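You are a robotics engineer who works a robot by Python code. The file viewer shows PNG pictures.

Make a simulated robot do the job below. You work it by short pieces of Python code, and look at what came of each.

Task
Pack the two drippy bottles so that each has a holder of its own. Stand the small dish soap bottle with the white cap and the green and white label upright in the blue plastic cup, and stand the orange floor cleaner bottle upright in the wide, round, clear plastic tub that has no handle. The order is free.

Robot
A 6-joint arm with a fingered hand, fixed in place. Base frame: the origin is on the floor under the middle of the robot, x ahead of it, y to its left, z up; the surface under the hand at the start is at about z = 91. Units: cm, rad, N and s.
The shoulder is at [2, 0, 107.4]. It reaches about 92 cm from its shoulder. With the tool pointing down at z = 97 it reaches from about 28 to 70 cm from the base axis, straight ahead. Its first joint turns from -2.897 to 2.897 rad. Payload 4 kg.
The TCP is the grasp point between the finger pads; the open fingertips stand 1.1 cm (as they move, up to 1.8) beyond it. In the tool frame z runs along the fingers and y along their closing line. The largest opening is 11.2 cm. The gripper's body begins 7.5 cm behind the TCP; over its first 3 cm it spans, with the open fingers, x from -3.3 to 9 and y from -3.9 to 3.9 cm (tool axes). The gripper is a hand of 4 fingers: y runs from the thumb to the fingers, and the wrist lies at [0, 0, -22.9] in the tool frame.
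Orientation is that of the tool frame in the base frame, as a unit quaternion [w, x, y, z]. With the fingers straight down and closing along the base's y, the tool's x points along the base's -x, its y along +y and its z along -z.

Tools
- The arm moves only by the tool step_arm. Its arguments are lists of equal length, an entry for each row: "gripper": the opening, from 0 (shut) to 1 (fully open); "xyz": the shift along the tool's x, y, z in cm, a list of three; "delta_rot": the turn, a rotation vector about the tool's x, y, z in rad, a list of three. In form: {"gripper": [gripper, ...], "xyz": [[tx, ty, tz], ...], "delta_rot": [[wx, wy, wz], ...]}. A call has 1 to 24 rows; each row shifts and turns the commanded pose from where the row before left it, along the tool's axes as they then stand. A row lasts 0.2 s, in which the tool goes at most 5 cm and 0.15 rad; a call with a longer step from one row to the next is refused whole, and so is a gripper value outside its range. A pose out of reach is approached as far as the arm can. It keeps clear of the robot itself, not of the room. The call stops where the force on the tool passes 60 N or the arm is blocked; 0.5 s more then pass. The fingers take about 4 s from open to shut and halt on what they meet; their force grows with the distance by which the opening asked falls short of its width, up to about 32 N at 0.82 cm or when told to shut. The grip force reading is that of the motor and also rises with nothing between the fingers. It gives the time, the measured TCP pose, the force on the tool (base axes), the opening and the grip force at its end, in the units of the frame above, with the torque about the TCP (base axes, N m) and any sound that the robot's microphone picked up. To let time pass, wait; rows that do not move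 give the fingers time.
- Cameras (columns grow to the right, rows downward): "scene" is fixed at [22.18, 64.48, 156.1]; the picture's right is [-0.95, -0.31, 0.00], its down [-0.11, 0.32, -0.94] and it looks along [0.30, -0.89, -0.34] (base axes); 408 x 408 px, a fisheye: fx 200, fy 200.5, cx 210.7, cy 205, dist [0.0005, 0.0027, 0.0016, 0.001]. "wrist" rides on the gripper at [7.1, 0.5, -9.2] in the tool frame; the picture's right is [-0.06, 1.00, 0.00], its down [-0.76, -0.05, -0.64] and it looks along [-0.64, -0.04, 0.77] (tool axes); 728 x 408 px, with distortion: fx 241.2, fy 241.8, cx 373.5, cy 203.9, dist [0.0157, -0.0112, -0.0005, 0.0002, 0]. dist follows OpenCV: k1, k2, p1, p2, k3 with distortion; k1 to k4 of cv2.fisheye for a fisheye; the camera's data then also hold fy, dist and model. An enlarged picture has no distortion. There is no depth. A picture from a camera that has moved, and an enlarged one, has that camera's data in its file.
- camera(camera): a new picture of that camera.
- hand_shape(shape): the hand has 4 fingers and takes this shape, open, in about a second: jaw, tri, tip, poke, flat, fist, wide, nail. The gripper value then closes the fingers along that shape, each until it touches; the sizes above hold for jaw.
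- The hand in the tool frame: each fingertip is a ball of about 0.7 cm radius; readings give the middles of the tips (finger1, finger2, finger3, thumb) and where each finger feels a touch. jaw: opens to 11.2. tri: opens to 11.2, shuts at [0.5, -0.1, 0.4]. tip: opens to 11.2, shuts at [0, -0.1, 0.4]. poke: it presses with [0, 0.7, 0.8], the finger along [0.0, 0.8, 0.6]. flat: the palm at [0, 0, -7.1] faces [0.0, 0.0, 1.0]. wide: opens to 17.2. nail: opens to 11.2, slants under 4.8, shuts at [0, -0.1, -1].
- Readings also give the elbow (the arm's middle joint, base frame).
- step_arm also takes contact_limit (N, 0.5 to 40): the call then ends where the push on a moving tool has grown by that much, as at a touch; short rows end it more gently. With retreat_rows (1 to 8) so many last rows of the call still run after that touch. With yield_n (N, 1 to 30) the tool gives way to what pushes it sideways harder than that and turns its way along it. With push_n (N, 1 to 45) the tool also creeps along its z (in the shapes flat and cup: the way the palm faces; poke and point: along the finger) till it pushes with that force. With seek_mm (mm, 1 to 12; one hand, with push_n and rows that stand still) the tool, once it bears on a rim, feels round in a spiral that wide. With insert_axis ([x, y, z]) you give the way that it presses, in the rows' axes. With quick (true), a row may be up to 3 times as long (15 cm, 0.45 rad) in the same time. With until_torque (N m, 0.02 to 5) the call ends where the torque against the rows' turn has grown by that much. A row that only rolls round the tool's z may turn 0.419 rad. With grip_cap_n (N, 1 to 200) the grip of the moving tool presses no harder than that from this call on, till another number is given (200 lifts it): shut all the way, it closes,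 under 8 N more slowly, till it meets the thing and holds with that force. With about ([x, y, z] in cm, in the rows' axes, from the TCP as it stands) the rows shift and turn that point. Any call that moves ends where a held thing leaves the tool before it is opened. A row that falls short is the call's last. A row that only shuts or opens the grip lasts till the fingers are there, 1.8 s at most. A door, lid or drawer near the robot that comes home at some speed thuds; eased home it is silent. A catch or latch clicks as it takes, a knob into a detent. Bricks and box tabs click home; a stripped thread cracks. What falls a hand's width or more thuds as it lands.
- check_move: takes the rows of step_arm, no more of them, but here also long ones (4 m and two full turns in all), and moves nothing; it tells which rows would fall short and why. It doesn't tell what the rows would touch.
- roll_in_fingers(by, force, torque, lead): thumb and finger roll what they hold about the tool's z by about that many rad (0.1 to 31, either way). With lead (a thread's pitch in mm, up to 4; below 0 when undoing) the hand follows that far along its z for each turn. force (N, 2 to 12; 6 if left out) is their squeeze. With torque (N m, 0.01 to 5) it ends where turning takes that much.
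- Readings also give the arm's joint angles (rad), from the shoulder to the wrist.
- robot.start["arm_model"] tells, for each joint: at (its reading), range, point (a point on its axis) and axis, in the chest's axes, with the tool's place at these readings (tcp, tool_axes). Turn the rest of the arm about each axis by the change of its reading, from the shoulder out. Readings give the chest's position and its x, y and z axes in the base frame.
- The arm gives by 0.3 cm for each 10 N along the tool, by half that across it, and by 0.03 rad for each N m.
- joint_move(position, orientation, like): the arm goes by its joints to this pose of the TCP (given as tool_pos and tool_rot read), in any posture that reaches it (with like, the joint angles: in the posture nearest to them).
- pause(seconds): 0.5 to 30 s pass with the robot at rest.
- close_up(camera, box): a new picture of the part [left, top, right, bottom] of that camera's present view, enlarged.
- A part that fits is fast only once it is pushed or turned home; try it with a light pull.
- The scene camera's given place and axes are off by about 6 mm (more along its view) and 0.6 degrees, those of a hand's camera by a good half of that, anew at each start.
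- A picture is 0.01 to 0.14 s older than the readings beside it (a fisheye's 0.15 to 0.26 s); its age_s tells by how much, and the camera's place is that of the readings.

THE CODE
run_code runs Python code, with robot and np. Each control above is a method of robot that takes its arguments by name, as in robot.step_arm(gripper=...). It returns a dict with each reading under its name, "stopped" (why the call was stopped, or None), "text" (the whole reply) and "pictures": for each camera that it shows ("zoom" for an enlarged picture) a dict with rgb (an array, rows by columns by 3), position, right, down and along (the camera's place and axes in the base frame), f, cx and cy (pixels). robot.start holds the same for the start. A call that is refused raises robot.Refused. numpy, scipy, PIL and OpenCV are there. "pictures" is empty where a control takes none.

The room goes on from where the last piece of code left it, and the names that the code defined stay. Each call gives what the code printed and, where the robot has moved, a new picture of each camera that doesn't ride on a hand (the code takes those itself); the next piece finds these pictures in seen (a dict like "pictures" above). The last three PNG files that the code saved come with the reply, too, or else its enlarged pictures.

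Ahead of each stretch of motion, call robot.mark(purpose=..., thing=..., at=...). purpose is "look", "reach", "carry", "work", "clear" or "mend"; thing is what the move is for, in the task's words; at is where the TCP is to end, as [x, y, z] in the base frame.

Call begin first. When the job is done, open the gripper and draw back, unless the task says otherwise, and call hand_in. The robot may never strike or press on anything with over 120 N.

Request:
begin()

```text
The code runs in /workdir/runs/start0.
clock: 0.0
tool_pos: [32.58, -1.88, 132.08]
tool_rot: [0.0, 0.0, 1.0, 0.002]
contact_force: [0.6, -0.5, -0.4]
wrist_torque: [-0.02, 0.0, -0.01]
grip_width: 11.2
finger_force: 0.0
shape: jaw
fingertips: [[1.87, 6.16, 0.54], [0.06, 6.25, 0.47], [-1.88, 6.17, 0.5], [-0.01, -6.5, 0.28]]
joint angles: [0.059, -0.058, 0.0, 1.466, 0.005, 1.731, -1.637]
elbow: [3.66, -0.26, 146.58]
chest position: [0.11, 0.01, 107.45]
chest axes: [[1.0, 0.0004, 0.0], [-0.0004, 1.0, 0.0], [0.0, 0.0, 1.0]]
at 0 s; pictures: scene
```

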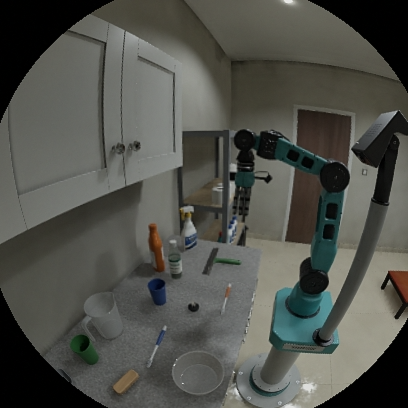

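```python
print(robot.start.keys())
print(robot.start['arm_model'])
for k,v in robot.start['pictures'].items():
    print(k,{a:(b if a!='rgb' else b.shape) for a,b in v.items()})
from PIL import Image
w0=robot.camera(camera='wrist')
print(w0['text'])
print({a:(b if a!='rgb' else b.shape) for a,b in w0['pictures']['wrist'].items()})
Image.fromarray(w0['pictures']['wrist']['rgb']).resize((1456,816),Image.LANCZOS).save('w0.png')
z1=robot.close_up(camera='scene',box=[125,200,235,310])
print(z1['text'])
print({a:(b if a!='rgb' else b.shape) for a,b in z1['pictures']['zoom'].items()})
Image.fromarray(z1['pictures']['zoom']['rgb']).save('z1.png')
z2=robot.close_up(camera='scene',box=[55,200,263,408])
Image.fromarray(z2['pictures']['zoom']['rgb']).save('z2.png')
```

```text
dict_keys(['stopped', 'text', 'clock', 'tool_pos', 'tool_rot', 'contact_force', 'wrist_torque', 'grip_width', 'finger_force', 'shape', 'fingertips', 'joint angles', 'elbow', 'chest position', 'chest axes', 'pictures', 'arm_model'])
{'at': [0.05952, -0.0569, 0.0, 1.4666, 0.00611, 1.73119, -1.63694], 'range': [[-2.86234, 2.86234], [-1.46608, 2.05949], [0.0, 0.0], [0.03491, 2.56563], [-1.46608, 1.46608], [-2.00713, 2.00713], [-3.00197, 3.00197]], 'point': [[2.0, 0.0, -16.47], [2.0, 0.0, 0.0], [1.34, 0.04, 11.64], [3.51, -0.09, 39.0], [24.97, -1.37, 46.27], [32.62, -1.87, 47.51], [32.62, -1.87, 40.51]], 'axis': [[0.0, 0.0, -1.0], [0.0595, 0.9982, 0.0], [0.0, 0.0, 0.0], [0.0595, 0.9982, 0.0], [0.1602, -0.0095, -0.987], [0.0655, 0.9979, 0.001], [0.0008, 0.0009, -1.0]], 'slides': [False, False, False, False, False, False, False], 'tcp': [32.64, -1.85, 24.64], 'tool_axes': [[-1.0, -0.0006, -0.0008], [-0.0006, 1.0, 0.0009], [0.0008, 0.0009, -1.0]]}
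scene {'position': array([ 22.18,  64.48, 156.1 ]), 'right': array([-0.9492, -0.3148,  0.    ]), 'down': array([-0.1066,  0.3214, -0.9409]), 'along': array([ 0.2962, -0.8931, -0.3386]), 'f': 200.0, 'cx': 210.7, 'cy': 205.0, 'fy': 200.5, 'dist': array([0.0005, 0.0027, 0.0016, 0.001 ]), 'model': 'fisheye', 'age_s': 0.173, 'rgb': (408, 408, 3)}
wrist {'position': array([ 25.42,  -1.42, 141.27]), 'right': array([0.0627, 0.998 , 0.    ]), 'down': array([ 0.764 , -0.048 ,  0.6434]), 'along': array([ 0.6421, -0.0403, -0.7656]), 'f': 241.2, 'cx': 373.5, 'cy': 203.9, 'fy': 241.8, 'dist': array([ 0.0157, -0.0112, -0.0005,  0.0002,  0.    ]), 'model': 'radial', 'age_s': 0.041, 'rgb': (408, 728, 3)}
taken
{'position': array([ 25.42,  -1.42, 141.27]), 'right': array([0.0627, 0.998 , 0.    ]), 'down': array([ 0.764 , -0.048 ,  0.6434]), 'along': array([ 0.6421, -0.0403, -0.7656]), 'f': 241.2, 'cx': 373.5, 'cy': 203.9, 'fy': 241.8, 'dist': array([ 0.0157, -0.0112, -0.0005,  0.0002,  0.    ]), 'model': 'radial', 'age_s': 0.041, 'rgb': (408, 728, 3)}
3.15 times; it has an f, cx and cy of its own
{'position': array([ 22.18,  64.48, 156.1 ]), 'right': array([-0.9492, -0.3148,  0.    ]), 'down': array([-0.1066,  0.3214, -0.9409]), 'along': array([ 0.2962, -0.8931, -0.3386]), 'f': 630.4, 'cx': 321.5, 'cy': 16.5, 'age_s': 0.173, 'rgb': (408, 408, 3)}
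at 0 s; pictures: w0.png, z1.png, z2.png
```

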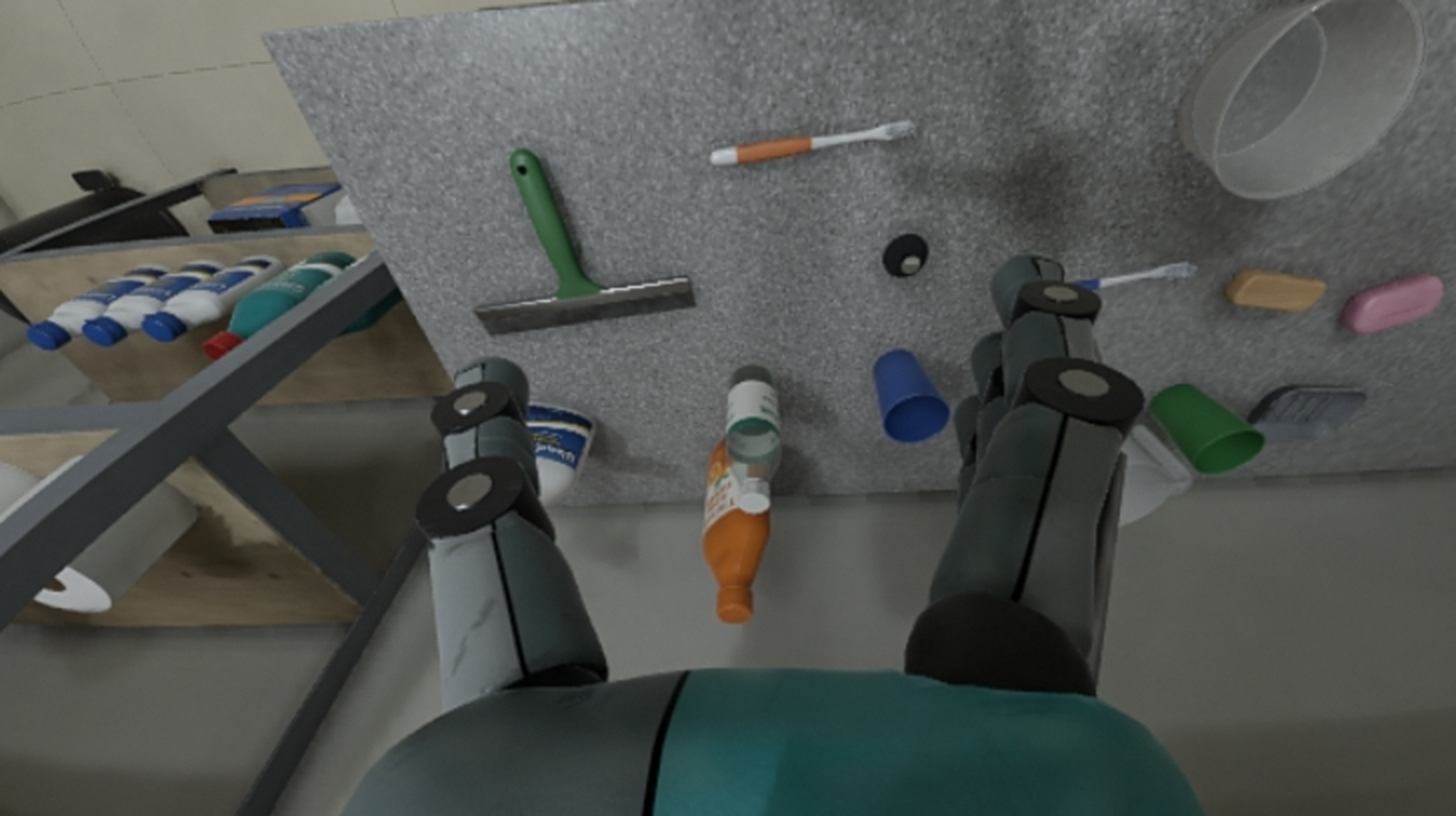

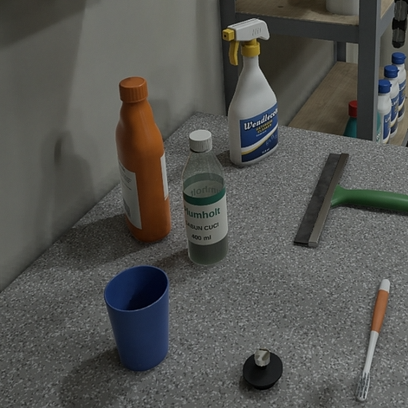

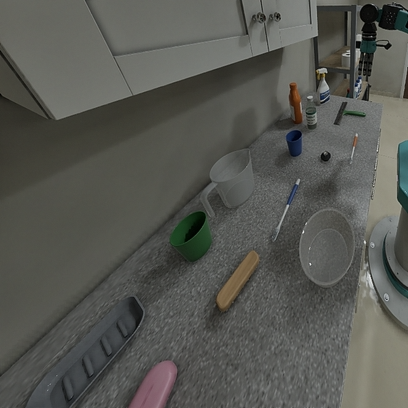

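```python
import cv2
def zoom(cam,box,name,scale=2):
    r=robot.close_up(camera=cam,box=box)
    p=r['pictures']['zoom']
    im=Image.fromarray(p['rgb'])
    im=im.resize((im.width*scale,im.height*scale),Image.LANCZOS)
    im.save(name)
    print(name,r['text'],p['f'],p['cx'],p['cy'],p['rgb'].shape, p['along'])
    return p
zs1=zoom('scene',[135,217,203,285],'a.png')
zs2=zoom('scene',[125,260,193,328],'b.png')
zs3=zoom('scene',[163,336,233,406],'c.png')
```

```text
a.png 5.31 times; it has an f, cx and cy of its own 1061.6 448.2 -64.0 (408, 408, 3) [ 0.2962 -0.8931 -0.3386]
b.png 4.27 times; it has an f, cx and cy of its own 854.7 469.4 -241.4 (408, 408, 3) [ 0.2962 -0.8931 -0.3386]
c.png 2.45 times; it has an f, cx and cy of its own 490.8 254.5 -376.2 (408, 408, 3) [ 0.2962 -0.8931 -0.3386]
at 0 s; pictures: a.png, b.png, c.png
```

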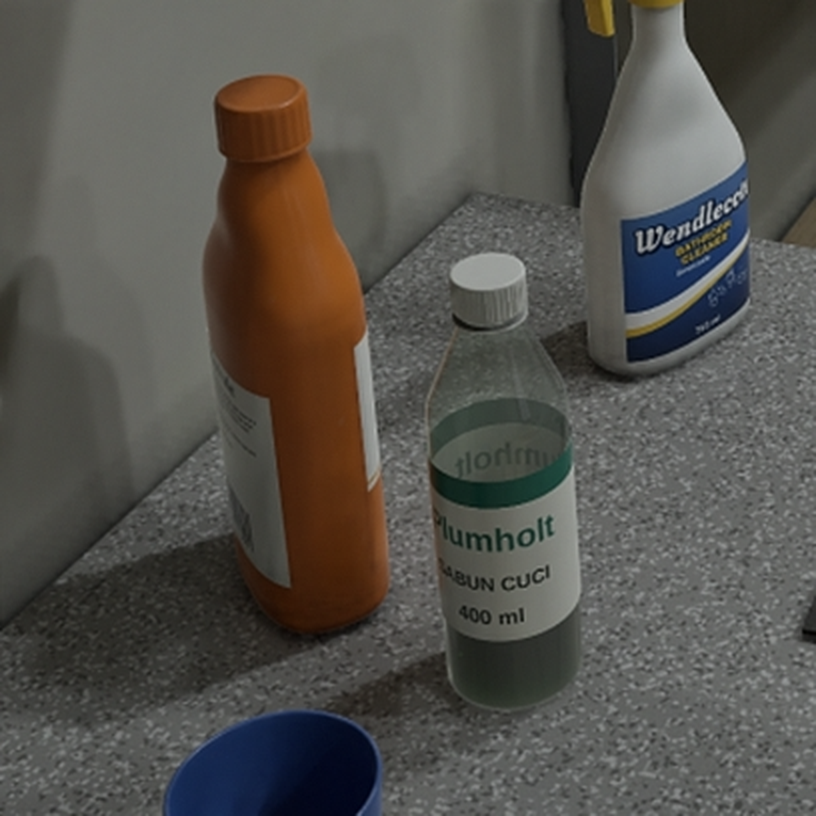

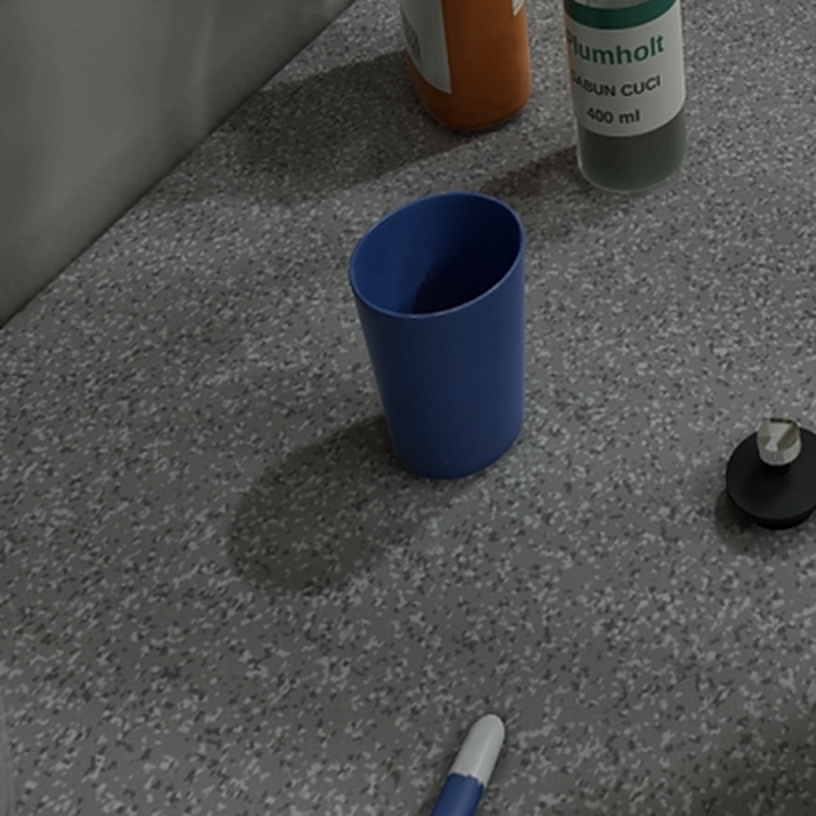

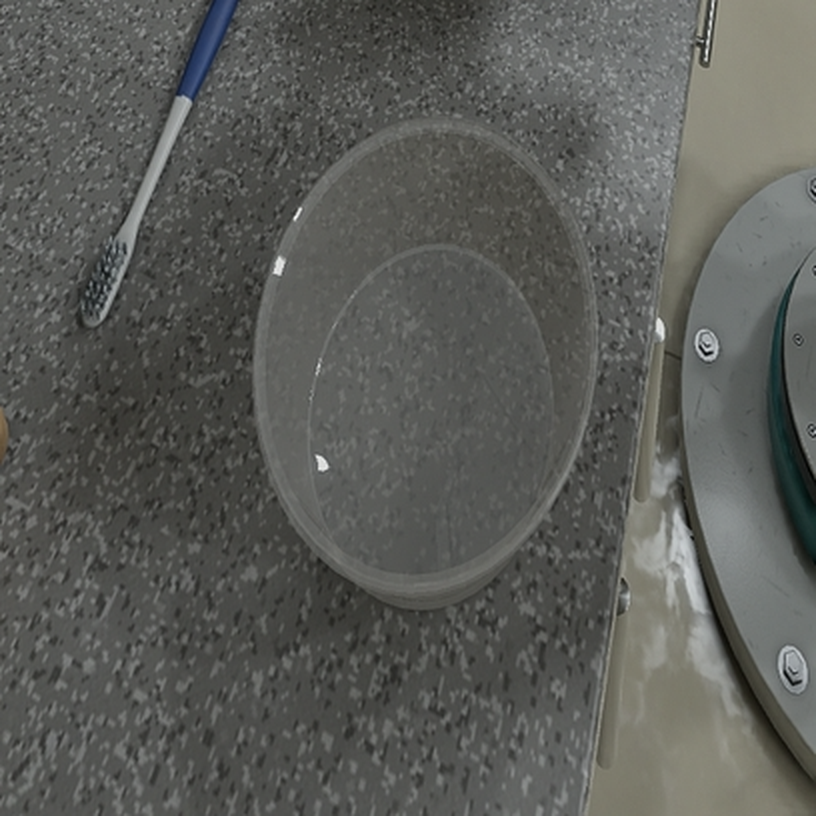

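```python
zw1=zoom('wrist',[300,170,450,320],'a.png')
zw2=zoom('wrist',[400,165,520,233],'b.png')
zw3=zoom('wrist',[560,0,728,110],'c.png')
```

```text
a.png 2.74 times; it has an f, cx and cy of its own 660.0 359.9 92.5 (409, 728, 3) [ 0.6421 -0.0403 -0.7656]
b.png 6.03 times; it has an f, cx and cy of its own 1454.0 -155.6 233.5 (409, 728, 3) [ 0.6421 -0.0403 -0.7656]
c.png 3.27 times; it has an f, cx and cy of its own 788.0 -560.6 712.5 (409, 728, 3) [ 0.6421 -0.0403 -0.7656]
at 0 s; pictures: a.png, b.png, c.png
```

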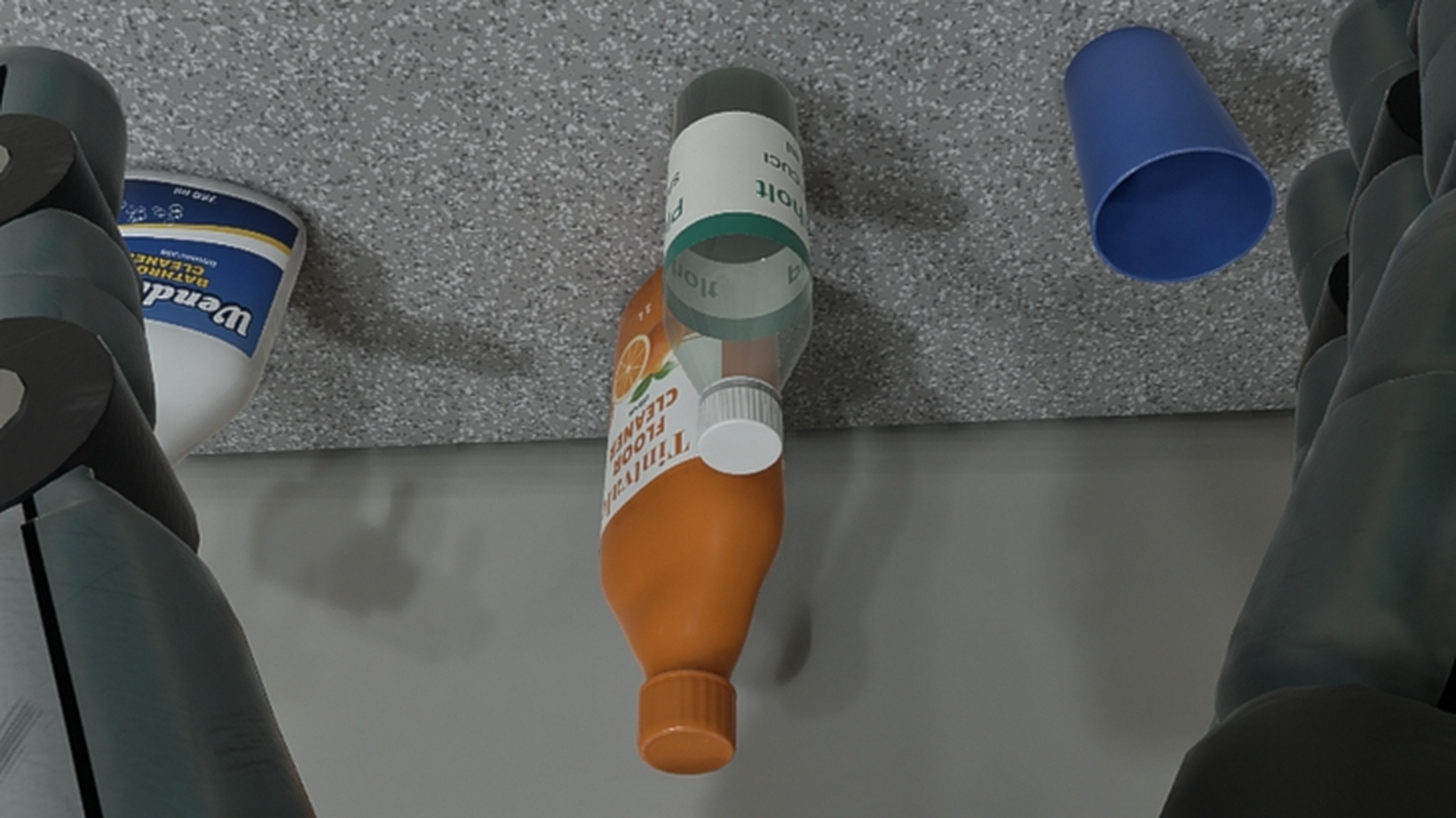

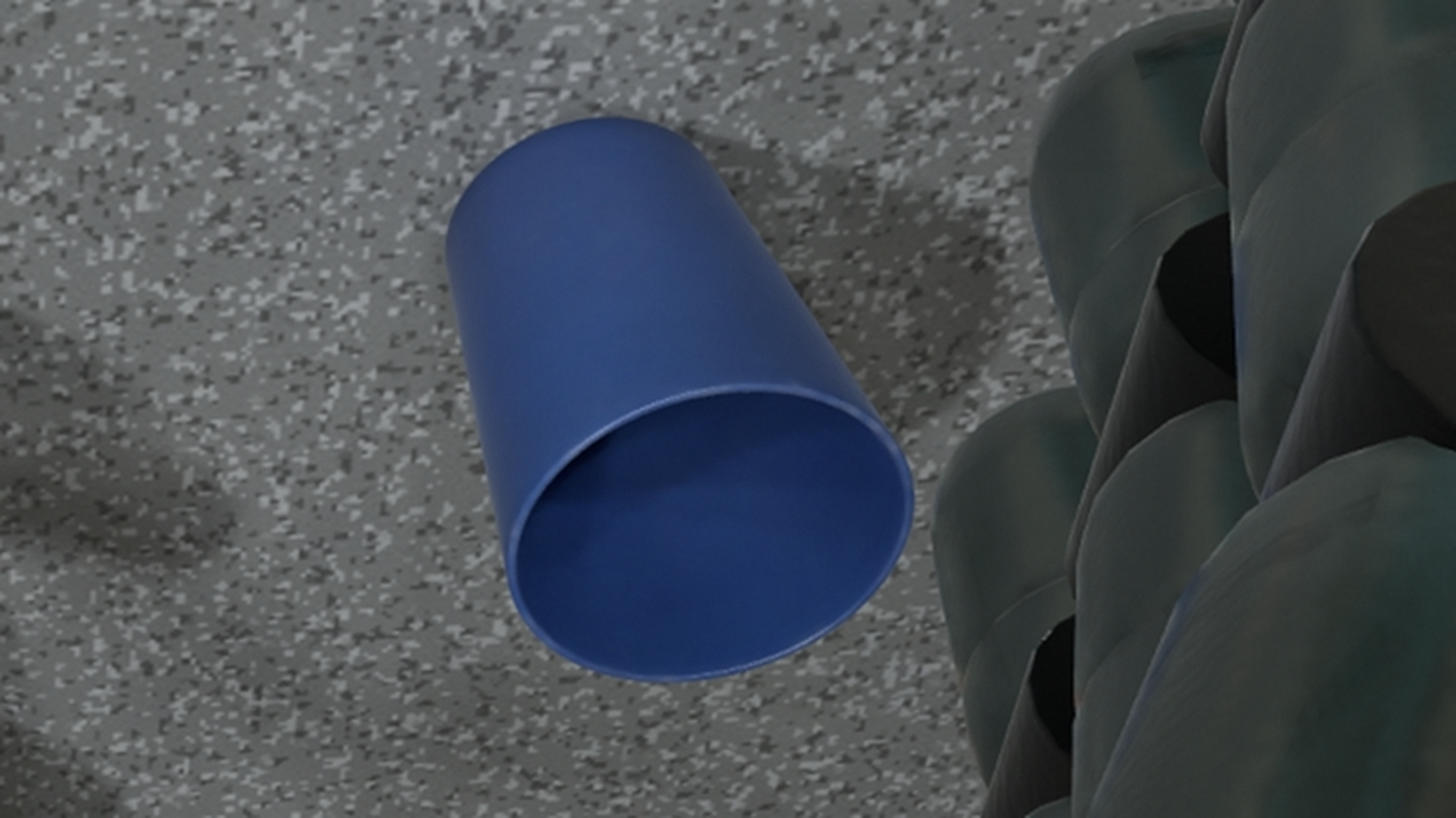

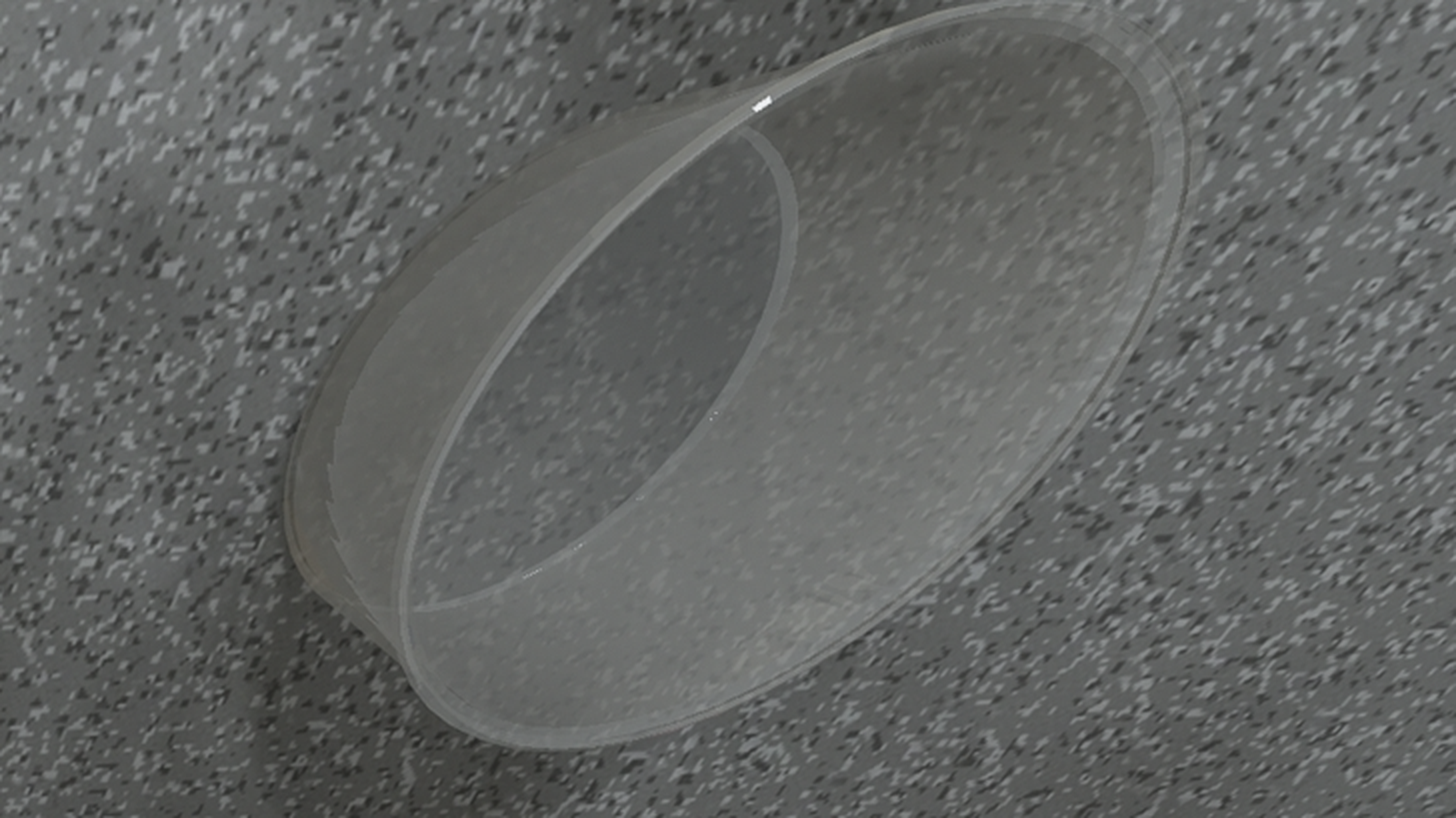

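```python
from scipy.optimize import least_squares
from scipy.spatial.transform import Rotation as Rot
def ray(p,u,v,s=1):
    u=(u+0.5)/s-0.5; v=(v+0.5)/s-0.5
    fy=p.get('fy',p['f'])
    if 'dist' in p:
        K=np.array([[p['f'],0,p['cx']],[0,fy,p['cy']],[0,0,1]])
        pt=np.array([[[u,v]]],float)
        if p['model']=='fisheye':
            x,y=(u-p['cx'])/p['f'],(v-p['cy'])/fy
            td=np.hypot(x,y); t=td; k=p['dist']
            for i in range(30):
                t=td/(1+k[0]*t**2+k[1]*t**4+k[2]*t**6+k[3]*t**8)
            d=np.sin(t)*(x/td*p['right']+y/td*p['down'])+np.cos(t)*p['along']
            return p['position'],d/np.linalg.norm(d)
        x,y=cv2.undistortPoints(pt,K,p['dist'])[0,0]
    else:
        x,y=(u-p['cx'])/p['f'],(v-p['cy'])/fy
    d=x*p['right']+y*p['down']+p['along']
    return p['position'],d/np.linalg.norm(d)
def proj(p,P,s=1):
    P=np.atleast_2d(P)-p['position']
    X,Y,Z=P@p['right'],P@p['down'],P@p['along']
    fy=p.get('fy',p['f'])
    if 'dist' in p and p['model']=='fisheye':
        r=np.hypot(X,Y);t=np.arctan2(r,Z);k=p['dist']
        td=t*(1+k[0]*t**2+k[1]*t**4+k[2]*t**6+k[3]*t**8)
        x,y=td*X/r,td*Y/r
    else:
        x,y=X/Z,Y/Z
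        if 'dist' in p:
            k1,k2,p1,p2,k3=p['dist'];r2=x*x+y*y;q=1+k1*r2+k2*r2**2+k3*r2**3
            x,y=x*q+2*p1*x*y+p2*(r2+2*x*x),y*q+p1*(r2+2*y*y)+2*p2*x*y
    return np.c_[(p['f']*x+p['cx']+.5)*s-.5,(fy*y+p['cy']+.5)*s-.5]
def tri(*rs):
    A=np.zeros((3,3));b=np.zeros(3)
    for o,d in rs:
        M=np.eye(3)-np.outer(d,d);A+=M;b+=M@o
    P=np.linalg.solve(A,b)
    return P.round(2),[round(float(np.linalg.norm(np.cross(P-o,d))),2) for o,d in rs]
def atz(r,z):
    o,d=r;return o+d*(z-o[2])/d[2]
print('soap cap',tri(ray(zs1,488,271,2),ray(zw1,740,446,2)))
print('orange cap',tri(ray(zs1,260,93,2),ray(zw1,687,750,2)))
W=w0['pictures']['wrist'];S=robot.start['pictures']['scene']
Z1=z1['pictures']['zoom'];Z2=z2['pictures']['zoom']
print('plug knob',tri(ray(zs2,779,435,2),ray(W,911,266,2)))
print('blue brush tip',tri(ray(zs3,90,325,2),ray(W,1196,268,2)))
print('orange brush end',tri(ray(Z1,386,280),ray(W,711,158,2)))
print('squeegee',tri(ray(Z1,293,243),ray(W,695,305,2)))
def fitcircle(obs,x0):
    def res(q):
        out=[]
        for p,pts,s in obs:
            for u,v in pts:
                P=atz(ray(p,u,v,s),q[2]);out.append(np.hypot(P[0]-q[0],P[1]-q[1])-q[3])
        return out
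    r=least_squares(res,x0);return r.x.round(2),np.round(r.fun,2)
cupS=[(349,268),(362,240),(400,208),(460,192),(505,204),(525,240),(510,275),(470,305),(415,318),(370,305)]
cupW=[(507,570),(530,497),(600,431),(680,393),(760,383),(850,403),(900,450),(914,500),(890,575),(820,640),(740,673),(670,682),(590,668),(530,627)]
print('cup',fitcircle([(zs2,cupS,2),(zw2,cupW,2)],[60,15,100,4]))
tubS=[(440,116),(360,142),(295,210),(260,300),(254,400),(280,500),(340,568),(420,594),(500,565),(570,480),(599,370),(590,250),(540,163)]
tubW=[(393,600),(420,470),(520,310),(650,180),(800,68),(950,8),(1150,30),(1198,130),(1170,300),(1080,440),(940,580),(760,695),(560,750),(450,725)]
print('tub',fitcircle([(zs3,tubS,2),(zw3,tubW,2)],[35,38,100,8]))
print('wall',[atz(ray(zw1,u,v,2),91).round(1) for u,v in [(200,455),(590,438),(1280,408)]])
print('wall',[atz(ray(zs1,u,v,2),91).round(1) for u,v in [(0,628),(200,445),(470,192)]])
print('front',[atz(ray(W,u,v,2),91).round(1) for u,v in [(265,35),(560,5)]],[atz(ray(zs3,u,v,2),91).round(1) for u,v in [(698,20),(588,810)]])
Image.fromarray(S['rgb']).resize((1224,1224),Image.LANCZOS).save('a.png')
```

```text
soap cap (array([ 62.41,  -3.02, 111.24]), [0.21, 0.21])
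orange cap (array([ 74.53,  -5.77, 116.2 ]), [0.15, 0.15])
plug knob (array([46.56, 13.81, 94.44]), [0.38, 0.38])
blue brush tip (array([50.11, 45.3 , 91.56]), [0.36, 0.36])
orange brush end (array([36.17, -5.54, 91.38]), [0.32, 0.32])
squeegee (array([51.4 , -9.09, 91.03]), [0.27, 0.27])
cup (array([ 61.82,  15.22, 100.98,   3.67]), array([-0.27, -0.46, -0.45, -0.19,  0.06,  0.33,  0.41,  0.38,  0.23,
       -0.08,  0.12, -0.05, -0.23, -0.25, -0.3 , -0.28, -0.23, -0.13,
        0.06,  0.23,  0.3 ,  0.31,  0.27,  0.21]))
tub (array([33.57, 42.36, 97.92,  7.46]), array([-0.15, -0.31, -0.3 , -0.32, -0.3 , -0.16, -0.09,  0.12,  0.27,
        0.4 ,  0.35,  0.34,  0.09,  0.19,  0.19, -0.  , -0.22, -0.22,
       -0.37, -0.46, -0.4 ,  0.03,  0.2 ,  0.3 ,  0.29,  0.27,  0.3 ]))
wall [array([ 86.7, -36.6,  91. ]), array([ 86.6, -13. ,  91. ]), array([86.4, 27.2, 91. ])]
wall [array([85.9,  2.1, 91. ]), array([ 85.8, -12.8,  91. ]), array([ 86. , -41.5,  91. ])]
front [array([ 24.9, -41.4,  91. ]), array([ 24.8, -16.4,  91. ])] [array([24. , 22.2, 91. ]), array([24. , 50.1, 91. ])]
at 0 s; pictures: a.png
```

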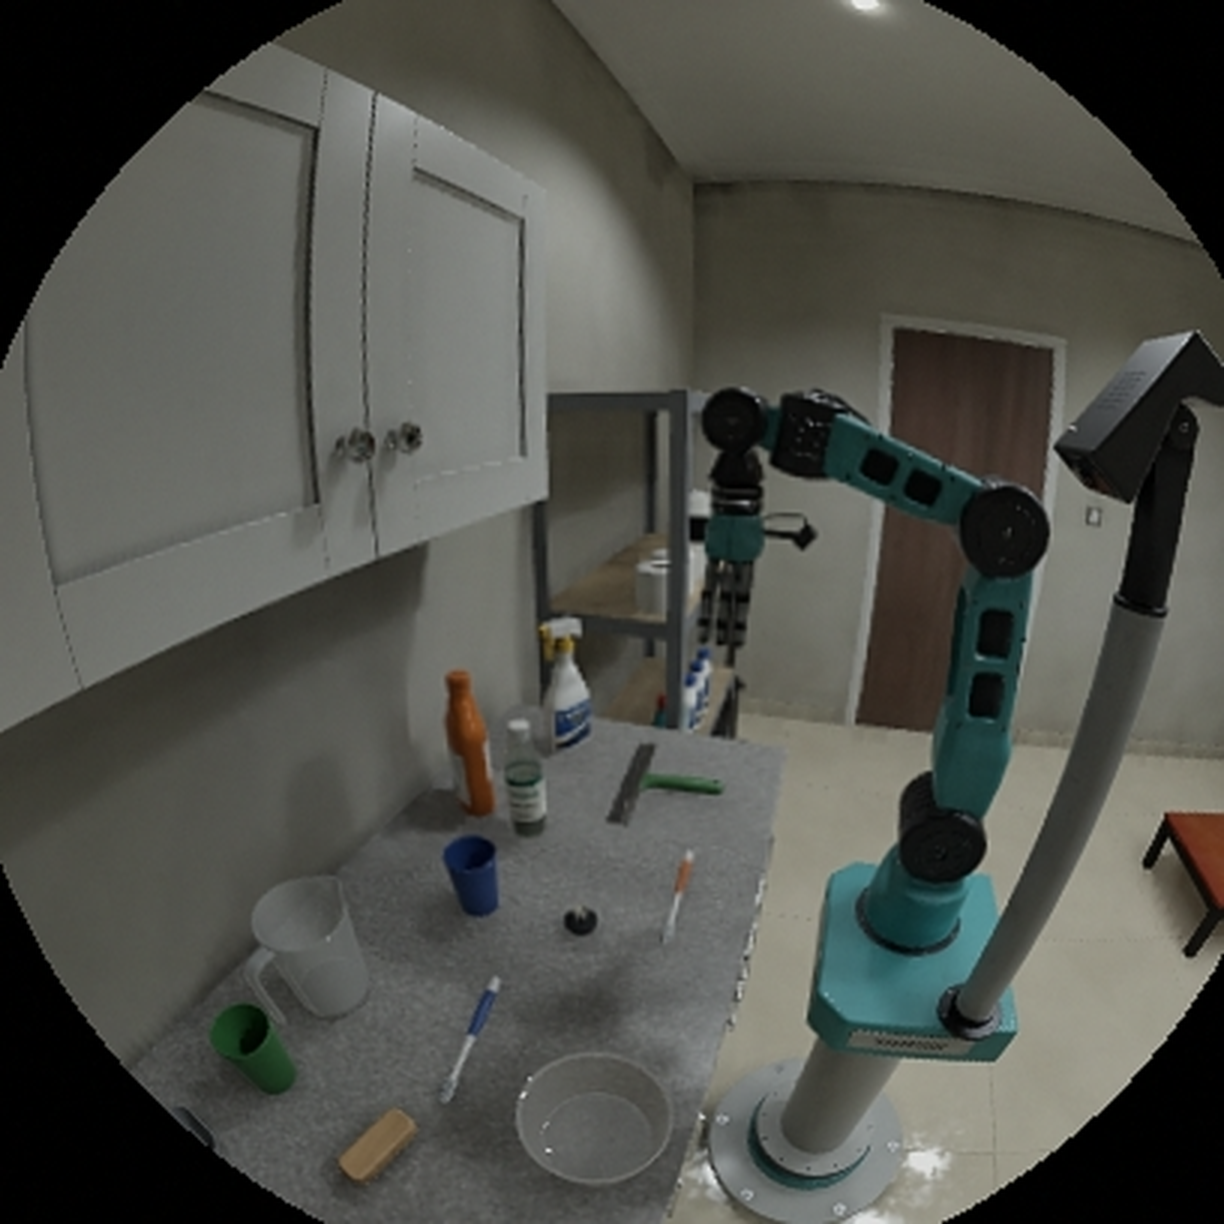

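```python
def atx(r,x):
    o,d=r;return o+d*(x-o[0])/d[0]
for x in (50,54,58,62,66,70):
    print(x,[atx(ray(S,u,v,3),x).round(1) for u,v in [(547,498),(378,555),(80,688),(545,190),(410,437)]],atx(ray(Z2,50,120),x).round(1))
zc=zoom('scene',[0,200,90,290],'a.png')
zd=zoom('scene',[100,130,220,250],'b.png')
ze=zoom('scene',[210,120,320,230],'c.png')
```

```text
50 [array([ 50. ,   8.9, 146.9]), array([ 50. ,  34.9, 147.2]), array([ 50. ,  56.8, 147. ]), array([ 50. ,   8.9, 179.7]), array([ 50. ,  30.5, 154.7])] [ 50.   61.5 147. ]
54 [array([ 54. ,   1. , 145.6]), array([ 54. ,  30.7, 145.9]), array([ 54. ,  55.7, 145.7]), array([ 54. ,   0.9, 183.1]), array([ 54. ,  25.6, 154.5])] [ 54.   61.1 145.7]
58 [array([ 58. ,  -7. , 144.3]), array([ 58. ,  26.4, 144.6]), array([ 58. ,  54.6, 144.4]), array([ 58. ,  -7. , 186.5]), array([ 58. ,  20.8, 154.3])] [ 58.   60.7 144.4]
62 [array([ 62., -15., 143.]), array([ 62. ,  22.2, 143.4]), array([ 62. ,  53.5, 143.1]), array([ 62. , -15. , 189.9]), array([ 62. ,  15.9, 154.1])] [ 62.   60.3 143.1]
66 [array([ 66. , -23. , 141.7]), array([ 66. ,  17.9, 142.1]), array([ 66. ,  52.4, 141.8]), array([ 66. , -23. , 193.3]), array([ 66. ,  11. , 153.9])] [ 66.   59.9 141.8]
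70 [array([ 70. , -31. , 140.4]), array([ 70. ,  13.7, 140.8]), array([ 70. ,  51.3, 140.5]), array([ 70. , -31. , 196.7]), array([ 70. ,   6.1, 153.7])] [ 70.   59.4 140.5]
a.png 0.93 times; it has an f, cx and cy of its own 186.7 400.2 7.4 (408, 408, 3) [ 0.2962 -0.8931 -0.3386]
b.png 2.91 times; it has an f, cx and cy of its own 581.1 379.3 257.9 (408, 408, 3) [ 0.2962 -0.8931 -0.3386]
c.png 3.11 times; it has an f, cx and cy of its own 621.1 2.2 318.0 (408, 408, 3) [ 0.2962 -0.8931 -0.3386]
at 0 s; pictures: a.png, b.png, c.png
```

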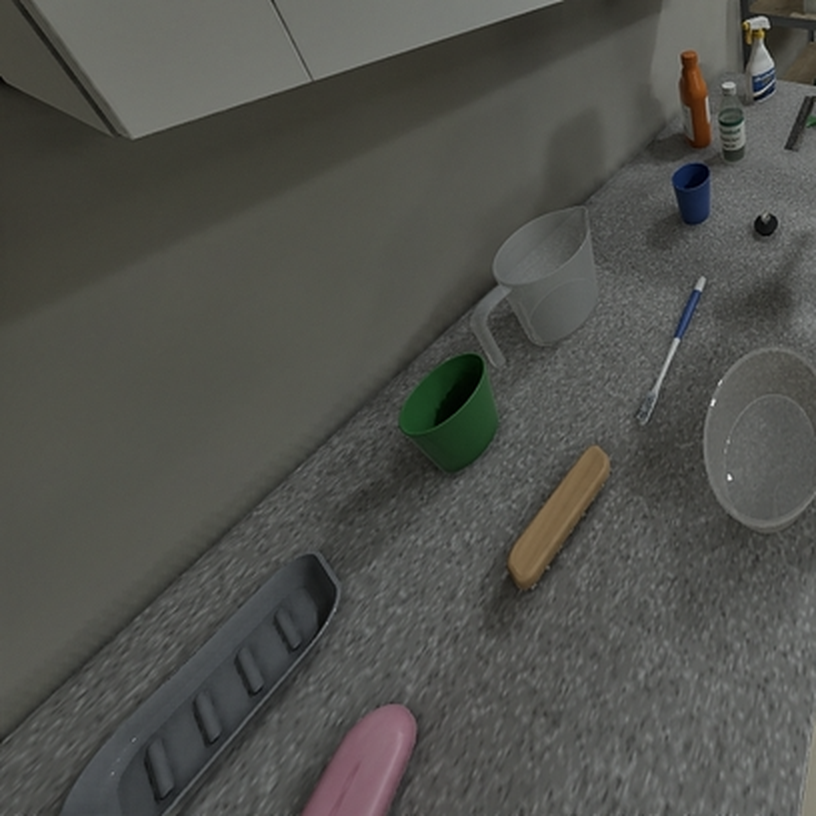

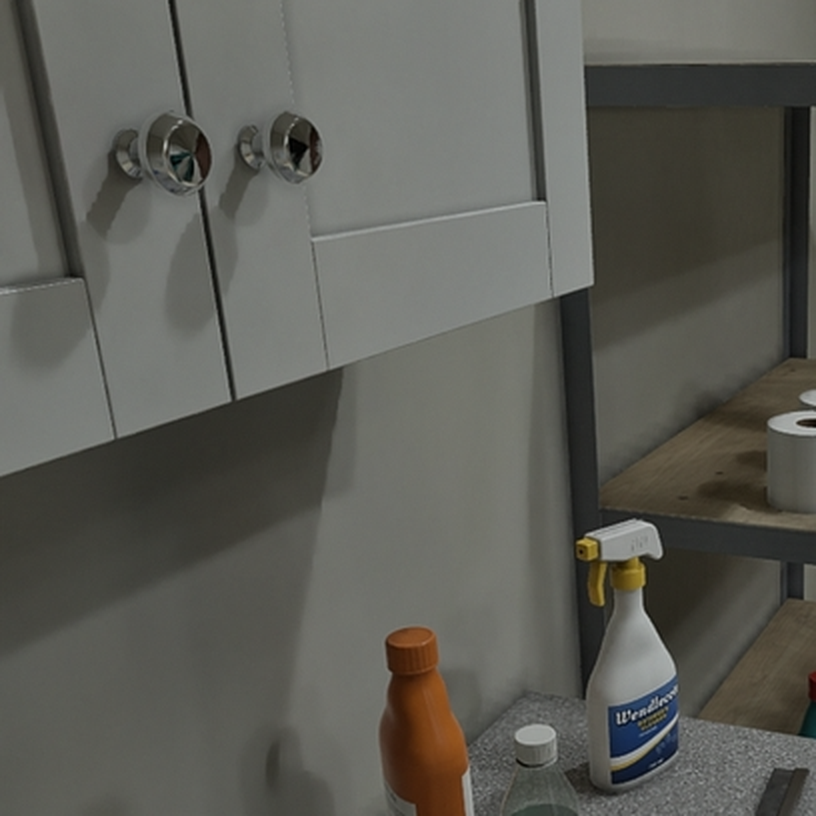

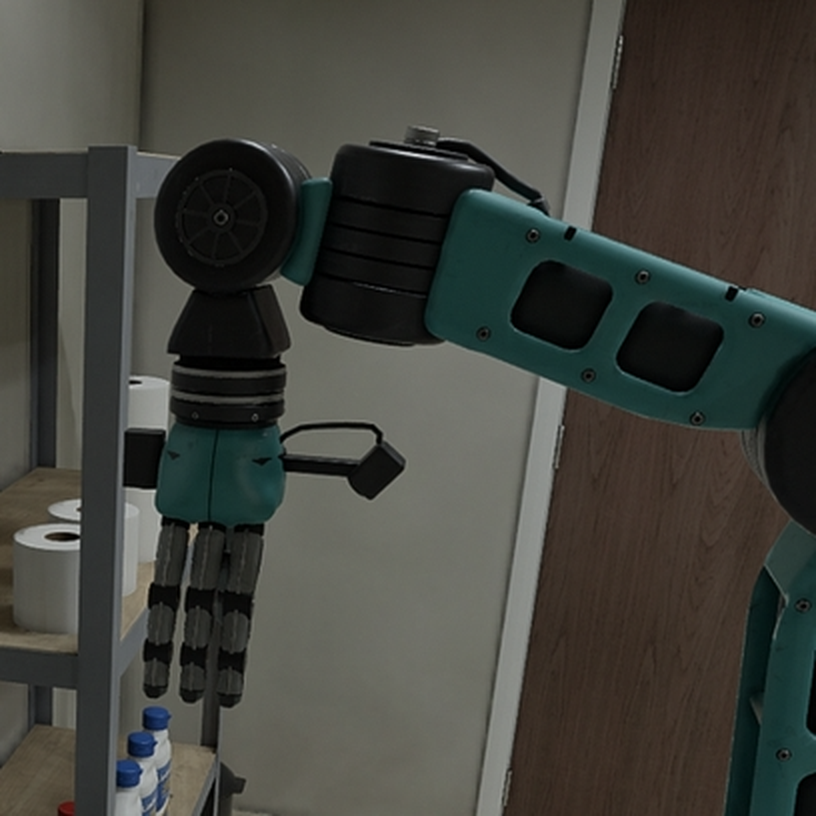

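```python
def getz(cam,box):
    return robot.close_up(camera=cam,box=[int(round(b)) for b in box])['pictures']['zoom']
def rectify(p,cx,cy,half=6,res=0.05,z=91):
    n=int(2*half/res)+1
    g=np.linspace(-half,half,n)
    X,Y=np.meshgrid(cx+g,cy+g)
    uv=proj(p,np.c_[X.ravel(),Y.ravel(),np.full(n*n,z)]).astype(np.float32)
    return cv2.remap(p['rgb'],uv[:,0].reshape(n,n),uv[:,1].reshape(n,n),cv2.INTER_CUBIC)
def hp(im,s1=2,s2=10):
    g=cv2.cvtColor(im,cv2.COLOR_RGB2GRAY).astype(np.float32)
    return cv2.GaussianBlur(g,(0,0),s1)-cv2.GaussianBlur(g,(0,0),s2)
def zoom_at(cam,full,P,w):
    u,v=proj(full,np.array(P,float))[0]
    H,Wd=full['rgb'].shape[:2];h=w*H/Wd
    l=np.clip(u-w/2,0,Wd-w);t=np.clip(v-h/2,0,H-h)
    return getz(cam,[l,t,l+w,t+h])
sites=[(30,-33),(30,-15),(43,-12),(42,2),(55,3),(60,-18),(60,-32),(30,22),(42,25),(54,20),(72,8),(80,15),(72,-16),(45,38),(45,50),(80,5),(29,3)]
scene_z={}
matches=[]
for s in sites:
    a=zoom_at('scene',S,[*s,91],68);b=zoom_at('wrist',W,[*s,91],130)
    scene_z[s]=a
    A=hp(rectify(a,*s,half=2.5));B=hp(rectify(b,*s,half=4.5))
    m=cv2.matchTemplate(B,A,cv2.TM_CCOEFF_NORMED)
    _,mx,_,loc=cv2.minMaxLoc(m)
    d=(np.array(loc)-40)*0.05
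    print(s,round(mx,2),d)
    if mx>0.4: matches.append((s,np.array([*s,91.]),np.array([s[0]+d[0],s[1]+d[1],91.]),b))
Image.fromarray(np.hstack([rectify(a,*s),rectify(b,*s)])).save('a.png')
```

```text
(30, -33) 0.97 [ 0.8 -0.1]
(30, -15) 0.97 [ 0.8  -0.15]
(43, -12) 0.98 [ 0.75 -0.15]
(42, 2) 0.97 [ 0.75 -0.2 ]
(55, 3) 0.98 [ 0.75 -0.15]
(60, -18) 0.96 [ 0.8  -0.15]
(60, -32) 0.47 [ 0.75 -0.1 ]
(30, 22) 0.97 [ 0.75 -0.25]
(42, 25) 0.96 [ 0.65 -0.2 ]
(54, 20) 0.98 [ 0.7 -0.2]
(72, 8) 0.35 [ 0.75 -0.15]
(80, 15) 0.98 [ 0.75 -0.1 ]
(72, -16) 0.16 [0.6 0. ]
(45, 38) 0.6 [ 0.65 -0.25]
(45, 50) 0.75 [ 0.65 -0.3 ]
(80, 5) 0.96 [ 0.75 -0.1 ]
(29, 3) 0.97 [ 0.75 -0.2 ]
at 0 s; pictures: a.png
```

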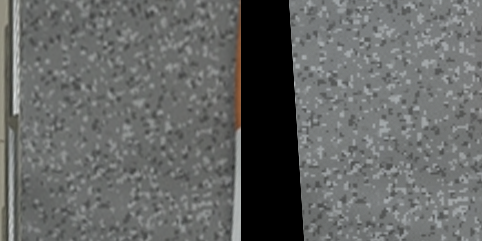

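```python
def quatR(q): return Rot.from_quat([q[1],q[2],q[3],q[0]]).as_matrix()
def corr(p,e):
    # e: 3 shifts and 3 turns in the camera's own axes
    A=np.c_[p['right'],p['down'],p['along']]
    q=dict(p);q['position']=p['position']+A@e[:3]
    B=A@Rot.from_rotvec(e[3:6]).as_matrix()
    q['right'],q['down'],q['along']=B.T
    return q
pairs=[]
for s,Pa,Pb,b in matches:
    a=scene_z[s];pairs.append((a,proj(a,Pa)[0],b,proj(b,Pb)[0]))
def BA(pairs,extra=None):
    def res(q):
        es,ew,z=q[:6],q[6:12],q[12];out=[]
        for a,ua,b,ub in pairs:
            out+=list((atz(ray(corr(a,es),*ua),z)-atz(ray(corr(b,ew),*ub),z))[:2]/0.06)
        out+=list(es/[.35,.35,.5,.006,.006,.006])+list(ew/[.2,.2,.3,.0035,.0035,.0035])+[(z-91)/0.4]
        if extra: out+=list(extra(es,ew))
        return out
    r=least_squares(res,np.r_[np.zeros(12),91]);return r
r=BA(pairs);ES,EW,ZC=r.x[:6],r.x[6:12],r.x[12];print(r.x.round(3),r.cost)
cs=lambda p:corr(p,ES);cw=lambda p:corr(p,EW)
print('soap cap',tri(ray(cs(zs1),488,271,2),ray(cw(zw1),740,446,2)))
print('orange cap',tri(ray(cs(zs1),260,93,2),ray(cw(zw1),687,750,2)))
print('cup',fitcircle([(cs(zs2),cupS,2),(cw(zw2),cupW,2)],[60,15,100,4]))
print('tub',fitcircle([(cs(zs3),tubS,2),(cw(zw3),tubW,2)],[35,38,100,8]))
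print('cup base',fitcircle([(cs(zs2),[(400,462),(420,475),(450,478),(480,470),(505,453),(520,432)],2),(cw(zw2),[(447,235),(465,192),(510,148),(560,124),(610,117),(660,124),(690,142)],2)],[62,15,91,3]))
def side(p,u,v,c,s=2):
    o,d=ray(p,u,v,s);h=d[:2]/np.linalg.norm(d[:2]);t=(np.array(c[:2])-o[:2])@h
    off=(np.array(c[:2])-o[:2])@np.array([-h[1],h[0]])
    return round(off,2),round(o[2]+d[2]/np.linalg.norm(d[:2])*t,1),round(np.degrees(np.arctan2(h[1],h[0])))
sc=tri(ray(cs(zs1),488,271,2),ray(cw(zw1),740,446,2))[0]
oc=tri(ray(cs(zs1),260,93,2),ray(cw(zw1),687,750,2))[0]
print('soap S',[side(cs(zs1),u,v,sc) for u,v in [(450,275),(527,275),(453,315),(528,312),(426,410),(567,390),(432,500),(576,490),(446,670),(583,660)]])
print('soap W',[side(cw(zw1),u,v,sc) for u,v in [(672,115),(799,115),(664,270),(812,270),(664,320),(814,320),(698,440),(783,440)]])
print('or S',[side(cs(zs1),u,v,oc) for u,v in [(215,105),(308,95),(222,180),(322,175),(215,220),(333,225),(203,275),(358,275),(210,350),(370,345),(222,460),(381,470),(236,560),(388,580)]])
print('or W',[side(cw(zw1),u,v,oc) for u,v in [(620,325),(610,420),(601,540),(601,580),(783,480),(783,530),(625,635),(765,580),(645,672),(735,672),(638,740),(736,740)]])
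print('orange base S',[atz(ray(cs(zs1),u,v,2),91.1).round(1) for u,v in [(243,590),(262,613),(285,630),(310,636),(340,631),(370,616),(386,598)]])
print('orange base W',[atz(ray(cw(zw1),u,v,2),91.1).round(1) for u,v in [(622,316),(632,296),(648,278),(662,266)]])
```

```text
[-2.5200e-01 -3.4000e-02  2.4400e-01 -0.0000e+00 -3.0000e-03 -1.0000e-03
  7.0000e-03 -5.6000e-02 -1.7100e-01  2.0000e-03  1.0000e-03 -1.0000e-03
  9.0921e+01] 2.5157262322088854
soap cap (array([ 62.78,  -3.01, 111.04]), [0.0, 0.0])
orange cap (array([ 75.  ,  -5.78, 116.  ]), [0.0, 0.0])
cup (array([ 61.88,  15.26, 100.95,   3.66]), array([ 0.01, -0.08, -0.07, -0.01, -0.02,  0.02,  0.03,  0.03,  0.03,
       -0.06,  0.04, -0.  , -0.05,  0.01, -0.01, -0.01, -0.04, -0.03,
        0.02,  0.05,  0.05,  0.03,  0.01,  0.02]))
tub (array([33.6 , 42.32, 98.07,  7.45]), array([-0.07, -0.08,  0.01, -0.02, -0.06, -0.03, -0.09, -0.02,  0.03,
        0.08,  0.01,  0.06, -0.07,  0.03,  0.15,  0.08, -0.04,  0.05,
       -0.06, -0.15, -0.16,  0.12,  0.17,  0.13,  0.01, -0.06,  0.  ]))
cup base (array([61.91, 15.25, 91.12,  2.88]), array([ 0.02, -0.01, -0.02,  0.01,  0.03,  0.02, -0.  , -0.01, -0.01,
        0.  , -0.01,  0.  , -0.03]))
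soap S [(np.float64(-1.53), np.float64(111.1), -58), (np.float64(1.56), np.float64(110.7), -60), (np.float64(-1.54), np.float64(109.2), -58), (np.float64(1.5), np.float64(108.9), -60), (np.float64(-2.96), np.float64(104.9), -57), (np.float64(2.9), np.float64(105.0), -61), (np.float64(-3.04), np.float64(100.4), -57), (np.float64(3.02), np.float64(100.0), -61), (np.float64(-3.08), np.float64(91.5), -57), (np.float64(2.87), np.float64(91.0), -61)]
soap W [(np.float64(2.98), np.float64(91.5), -7), (np.float64(-3.01), np.float64(91.7), 2), (np.float64(3.02), np.float64(102.1), -7), (np.float64(-3.06), np.float64(102.2), 2), (np.float64(2.92), np.float64(104.9), -7), (np.float64(-2.98), np.float64(105.1), 2), (np.float64(1.51), np.float64(110.8), -5), (np.float64(-1.55), np.float64(110.8), 0)]
or S [(np.float64(-1.9), np.float64(115.7), -52), (np.float64(1.97), np.float64(115.6), -54), (np.float64(-1.98), np.float64(112.1), -52), (np.float64(2.21), np.float64(111.7), -55), (np.float64(-2.47), np.float64(110.3), -52), (np.float64(2.46), np.float64(109.2), -55), (np.float64(-3.25), np.float64(107.7), -51), (np.float64(3.32), np.float64(106.5), -55), (np.float64(-3.35), np.float64(103.9), -51), (np.float64(3.55), np.float64(102.8), -55), (np.float64(-3.43), np.float64(98.1), -51), (np.float64(3.5), np.float64(96.0), -55), (np.float64(-3.38), np.float64(92.6), -51), (np.float64(3.32), np.float64(89.8), -55)]
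or W [(np.float64(3.92), np.float64(93.5), -10), (np.float64(4.03), np.float64(99.8), -10), (np.float64(3.99), np.float64(106.6), -10), (np.float64(3.85), np.float64(108.7), -9), (np.float64(-4.22), np.float64(103.2), 0), (np.float64(-4.11), np.float64(106.0), 0), (np.float64(2.68), np.float64(111.2), -8), (np.float64(-3.24), np.float64(108.5), -1), (np.float64(1.77), np.float64(112.8), -7), (np.float64(-1.9), np.float64(112.7), -3), (np.float64(1.92), np.float64(115.7), -7), (np.float64(-1.92), np.float64(115.6), -3)]
orange base S [array([77.3, -3.5, 91.1]), array([75.6, -2.4, 91.1]), array([73.9, -1.8, 91.1]), array([72.6, -1.8, 91.1]), array([71.5, -2.5, 91.1]), array([70.8, -3.8, 91.1]), array([70.7, -5.2, 91.1])]
orange base W [array([76.1, -9.9, 91.1]), array([74.6, -9.2, 91.1]), array([73.3, -8.2, 91.1]), array([72.5, -7.4, 91.1])]
at 0 s; pictures: none, as the robot has not moved
```

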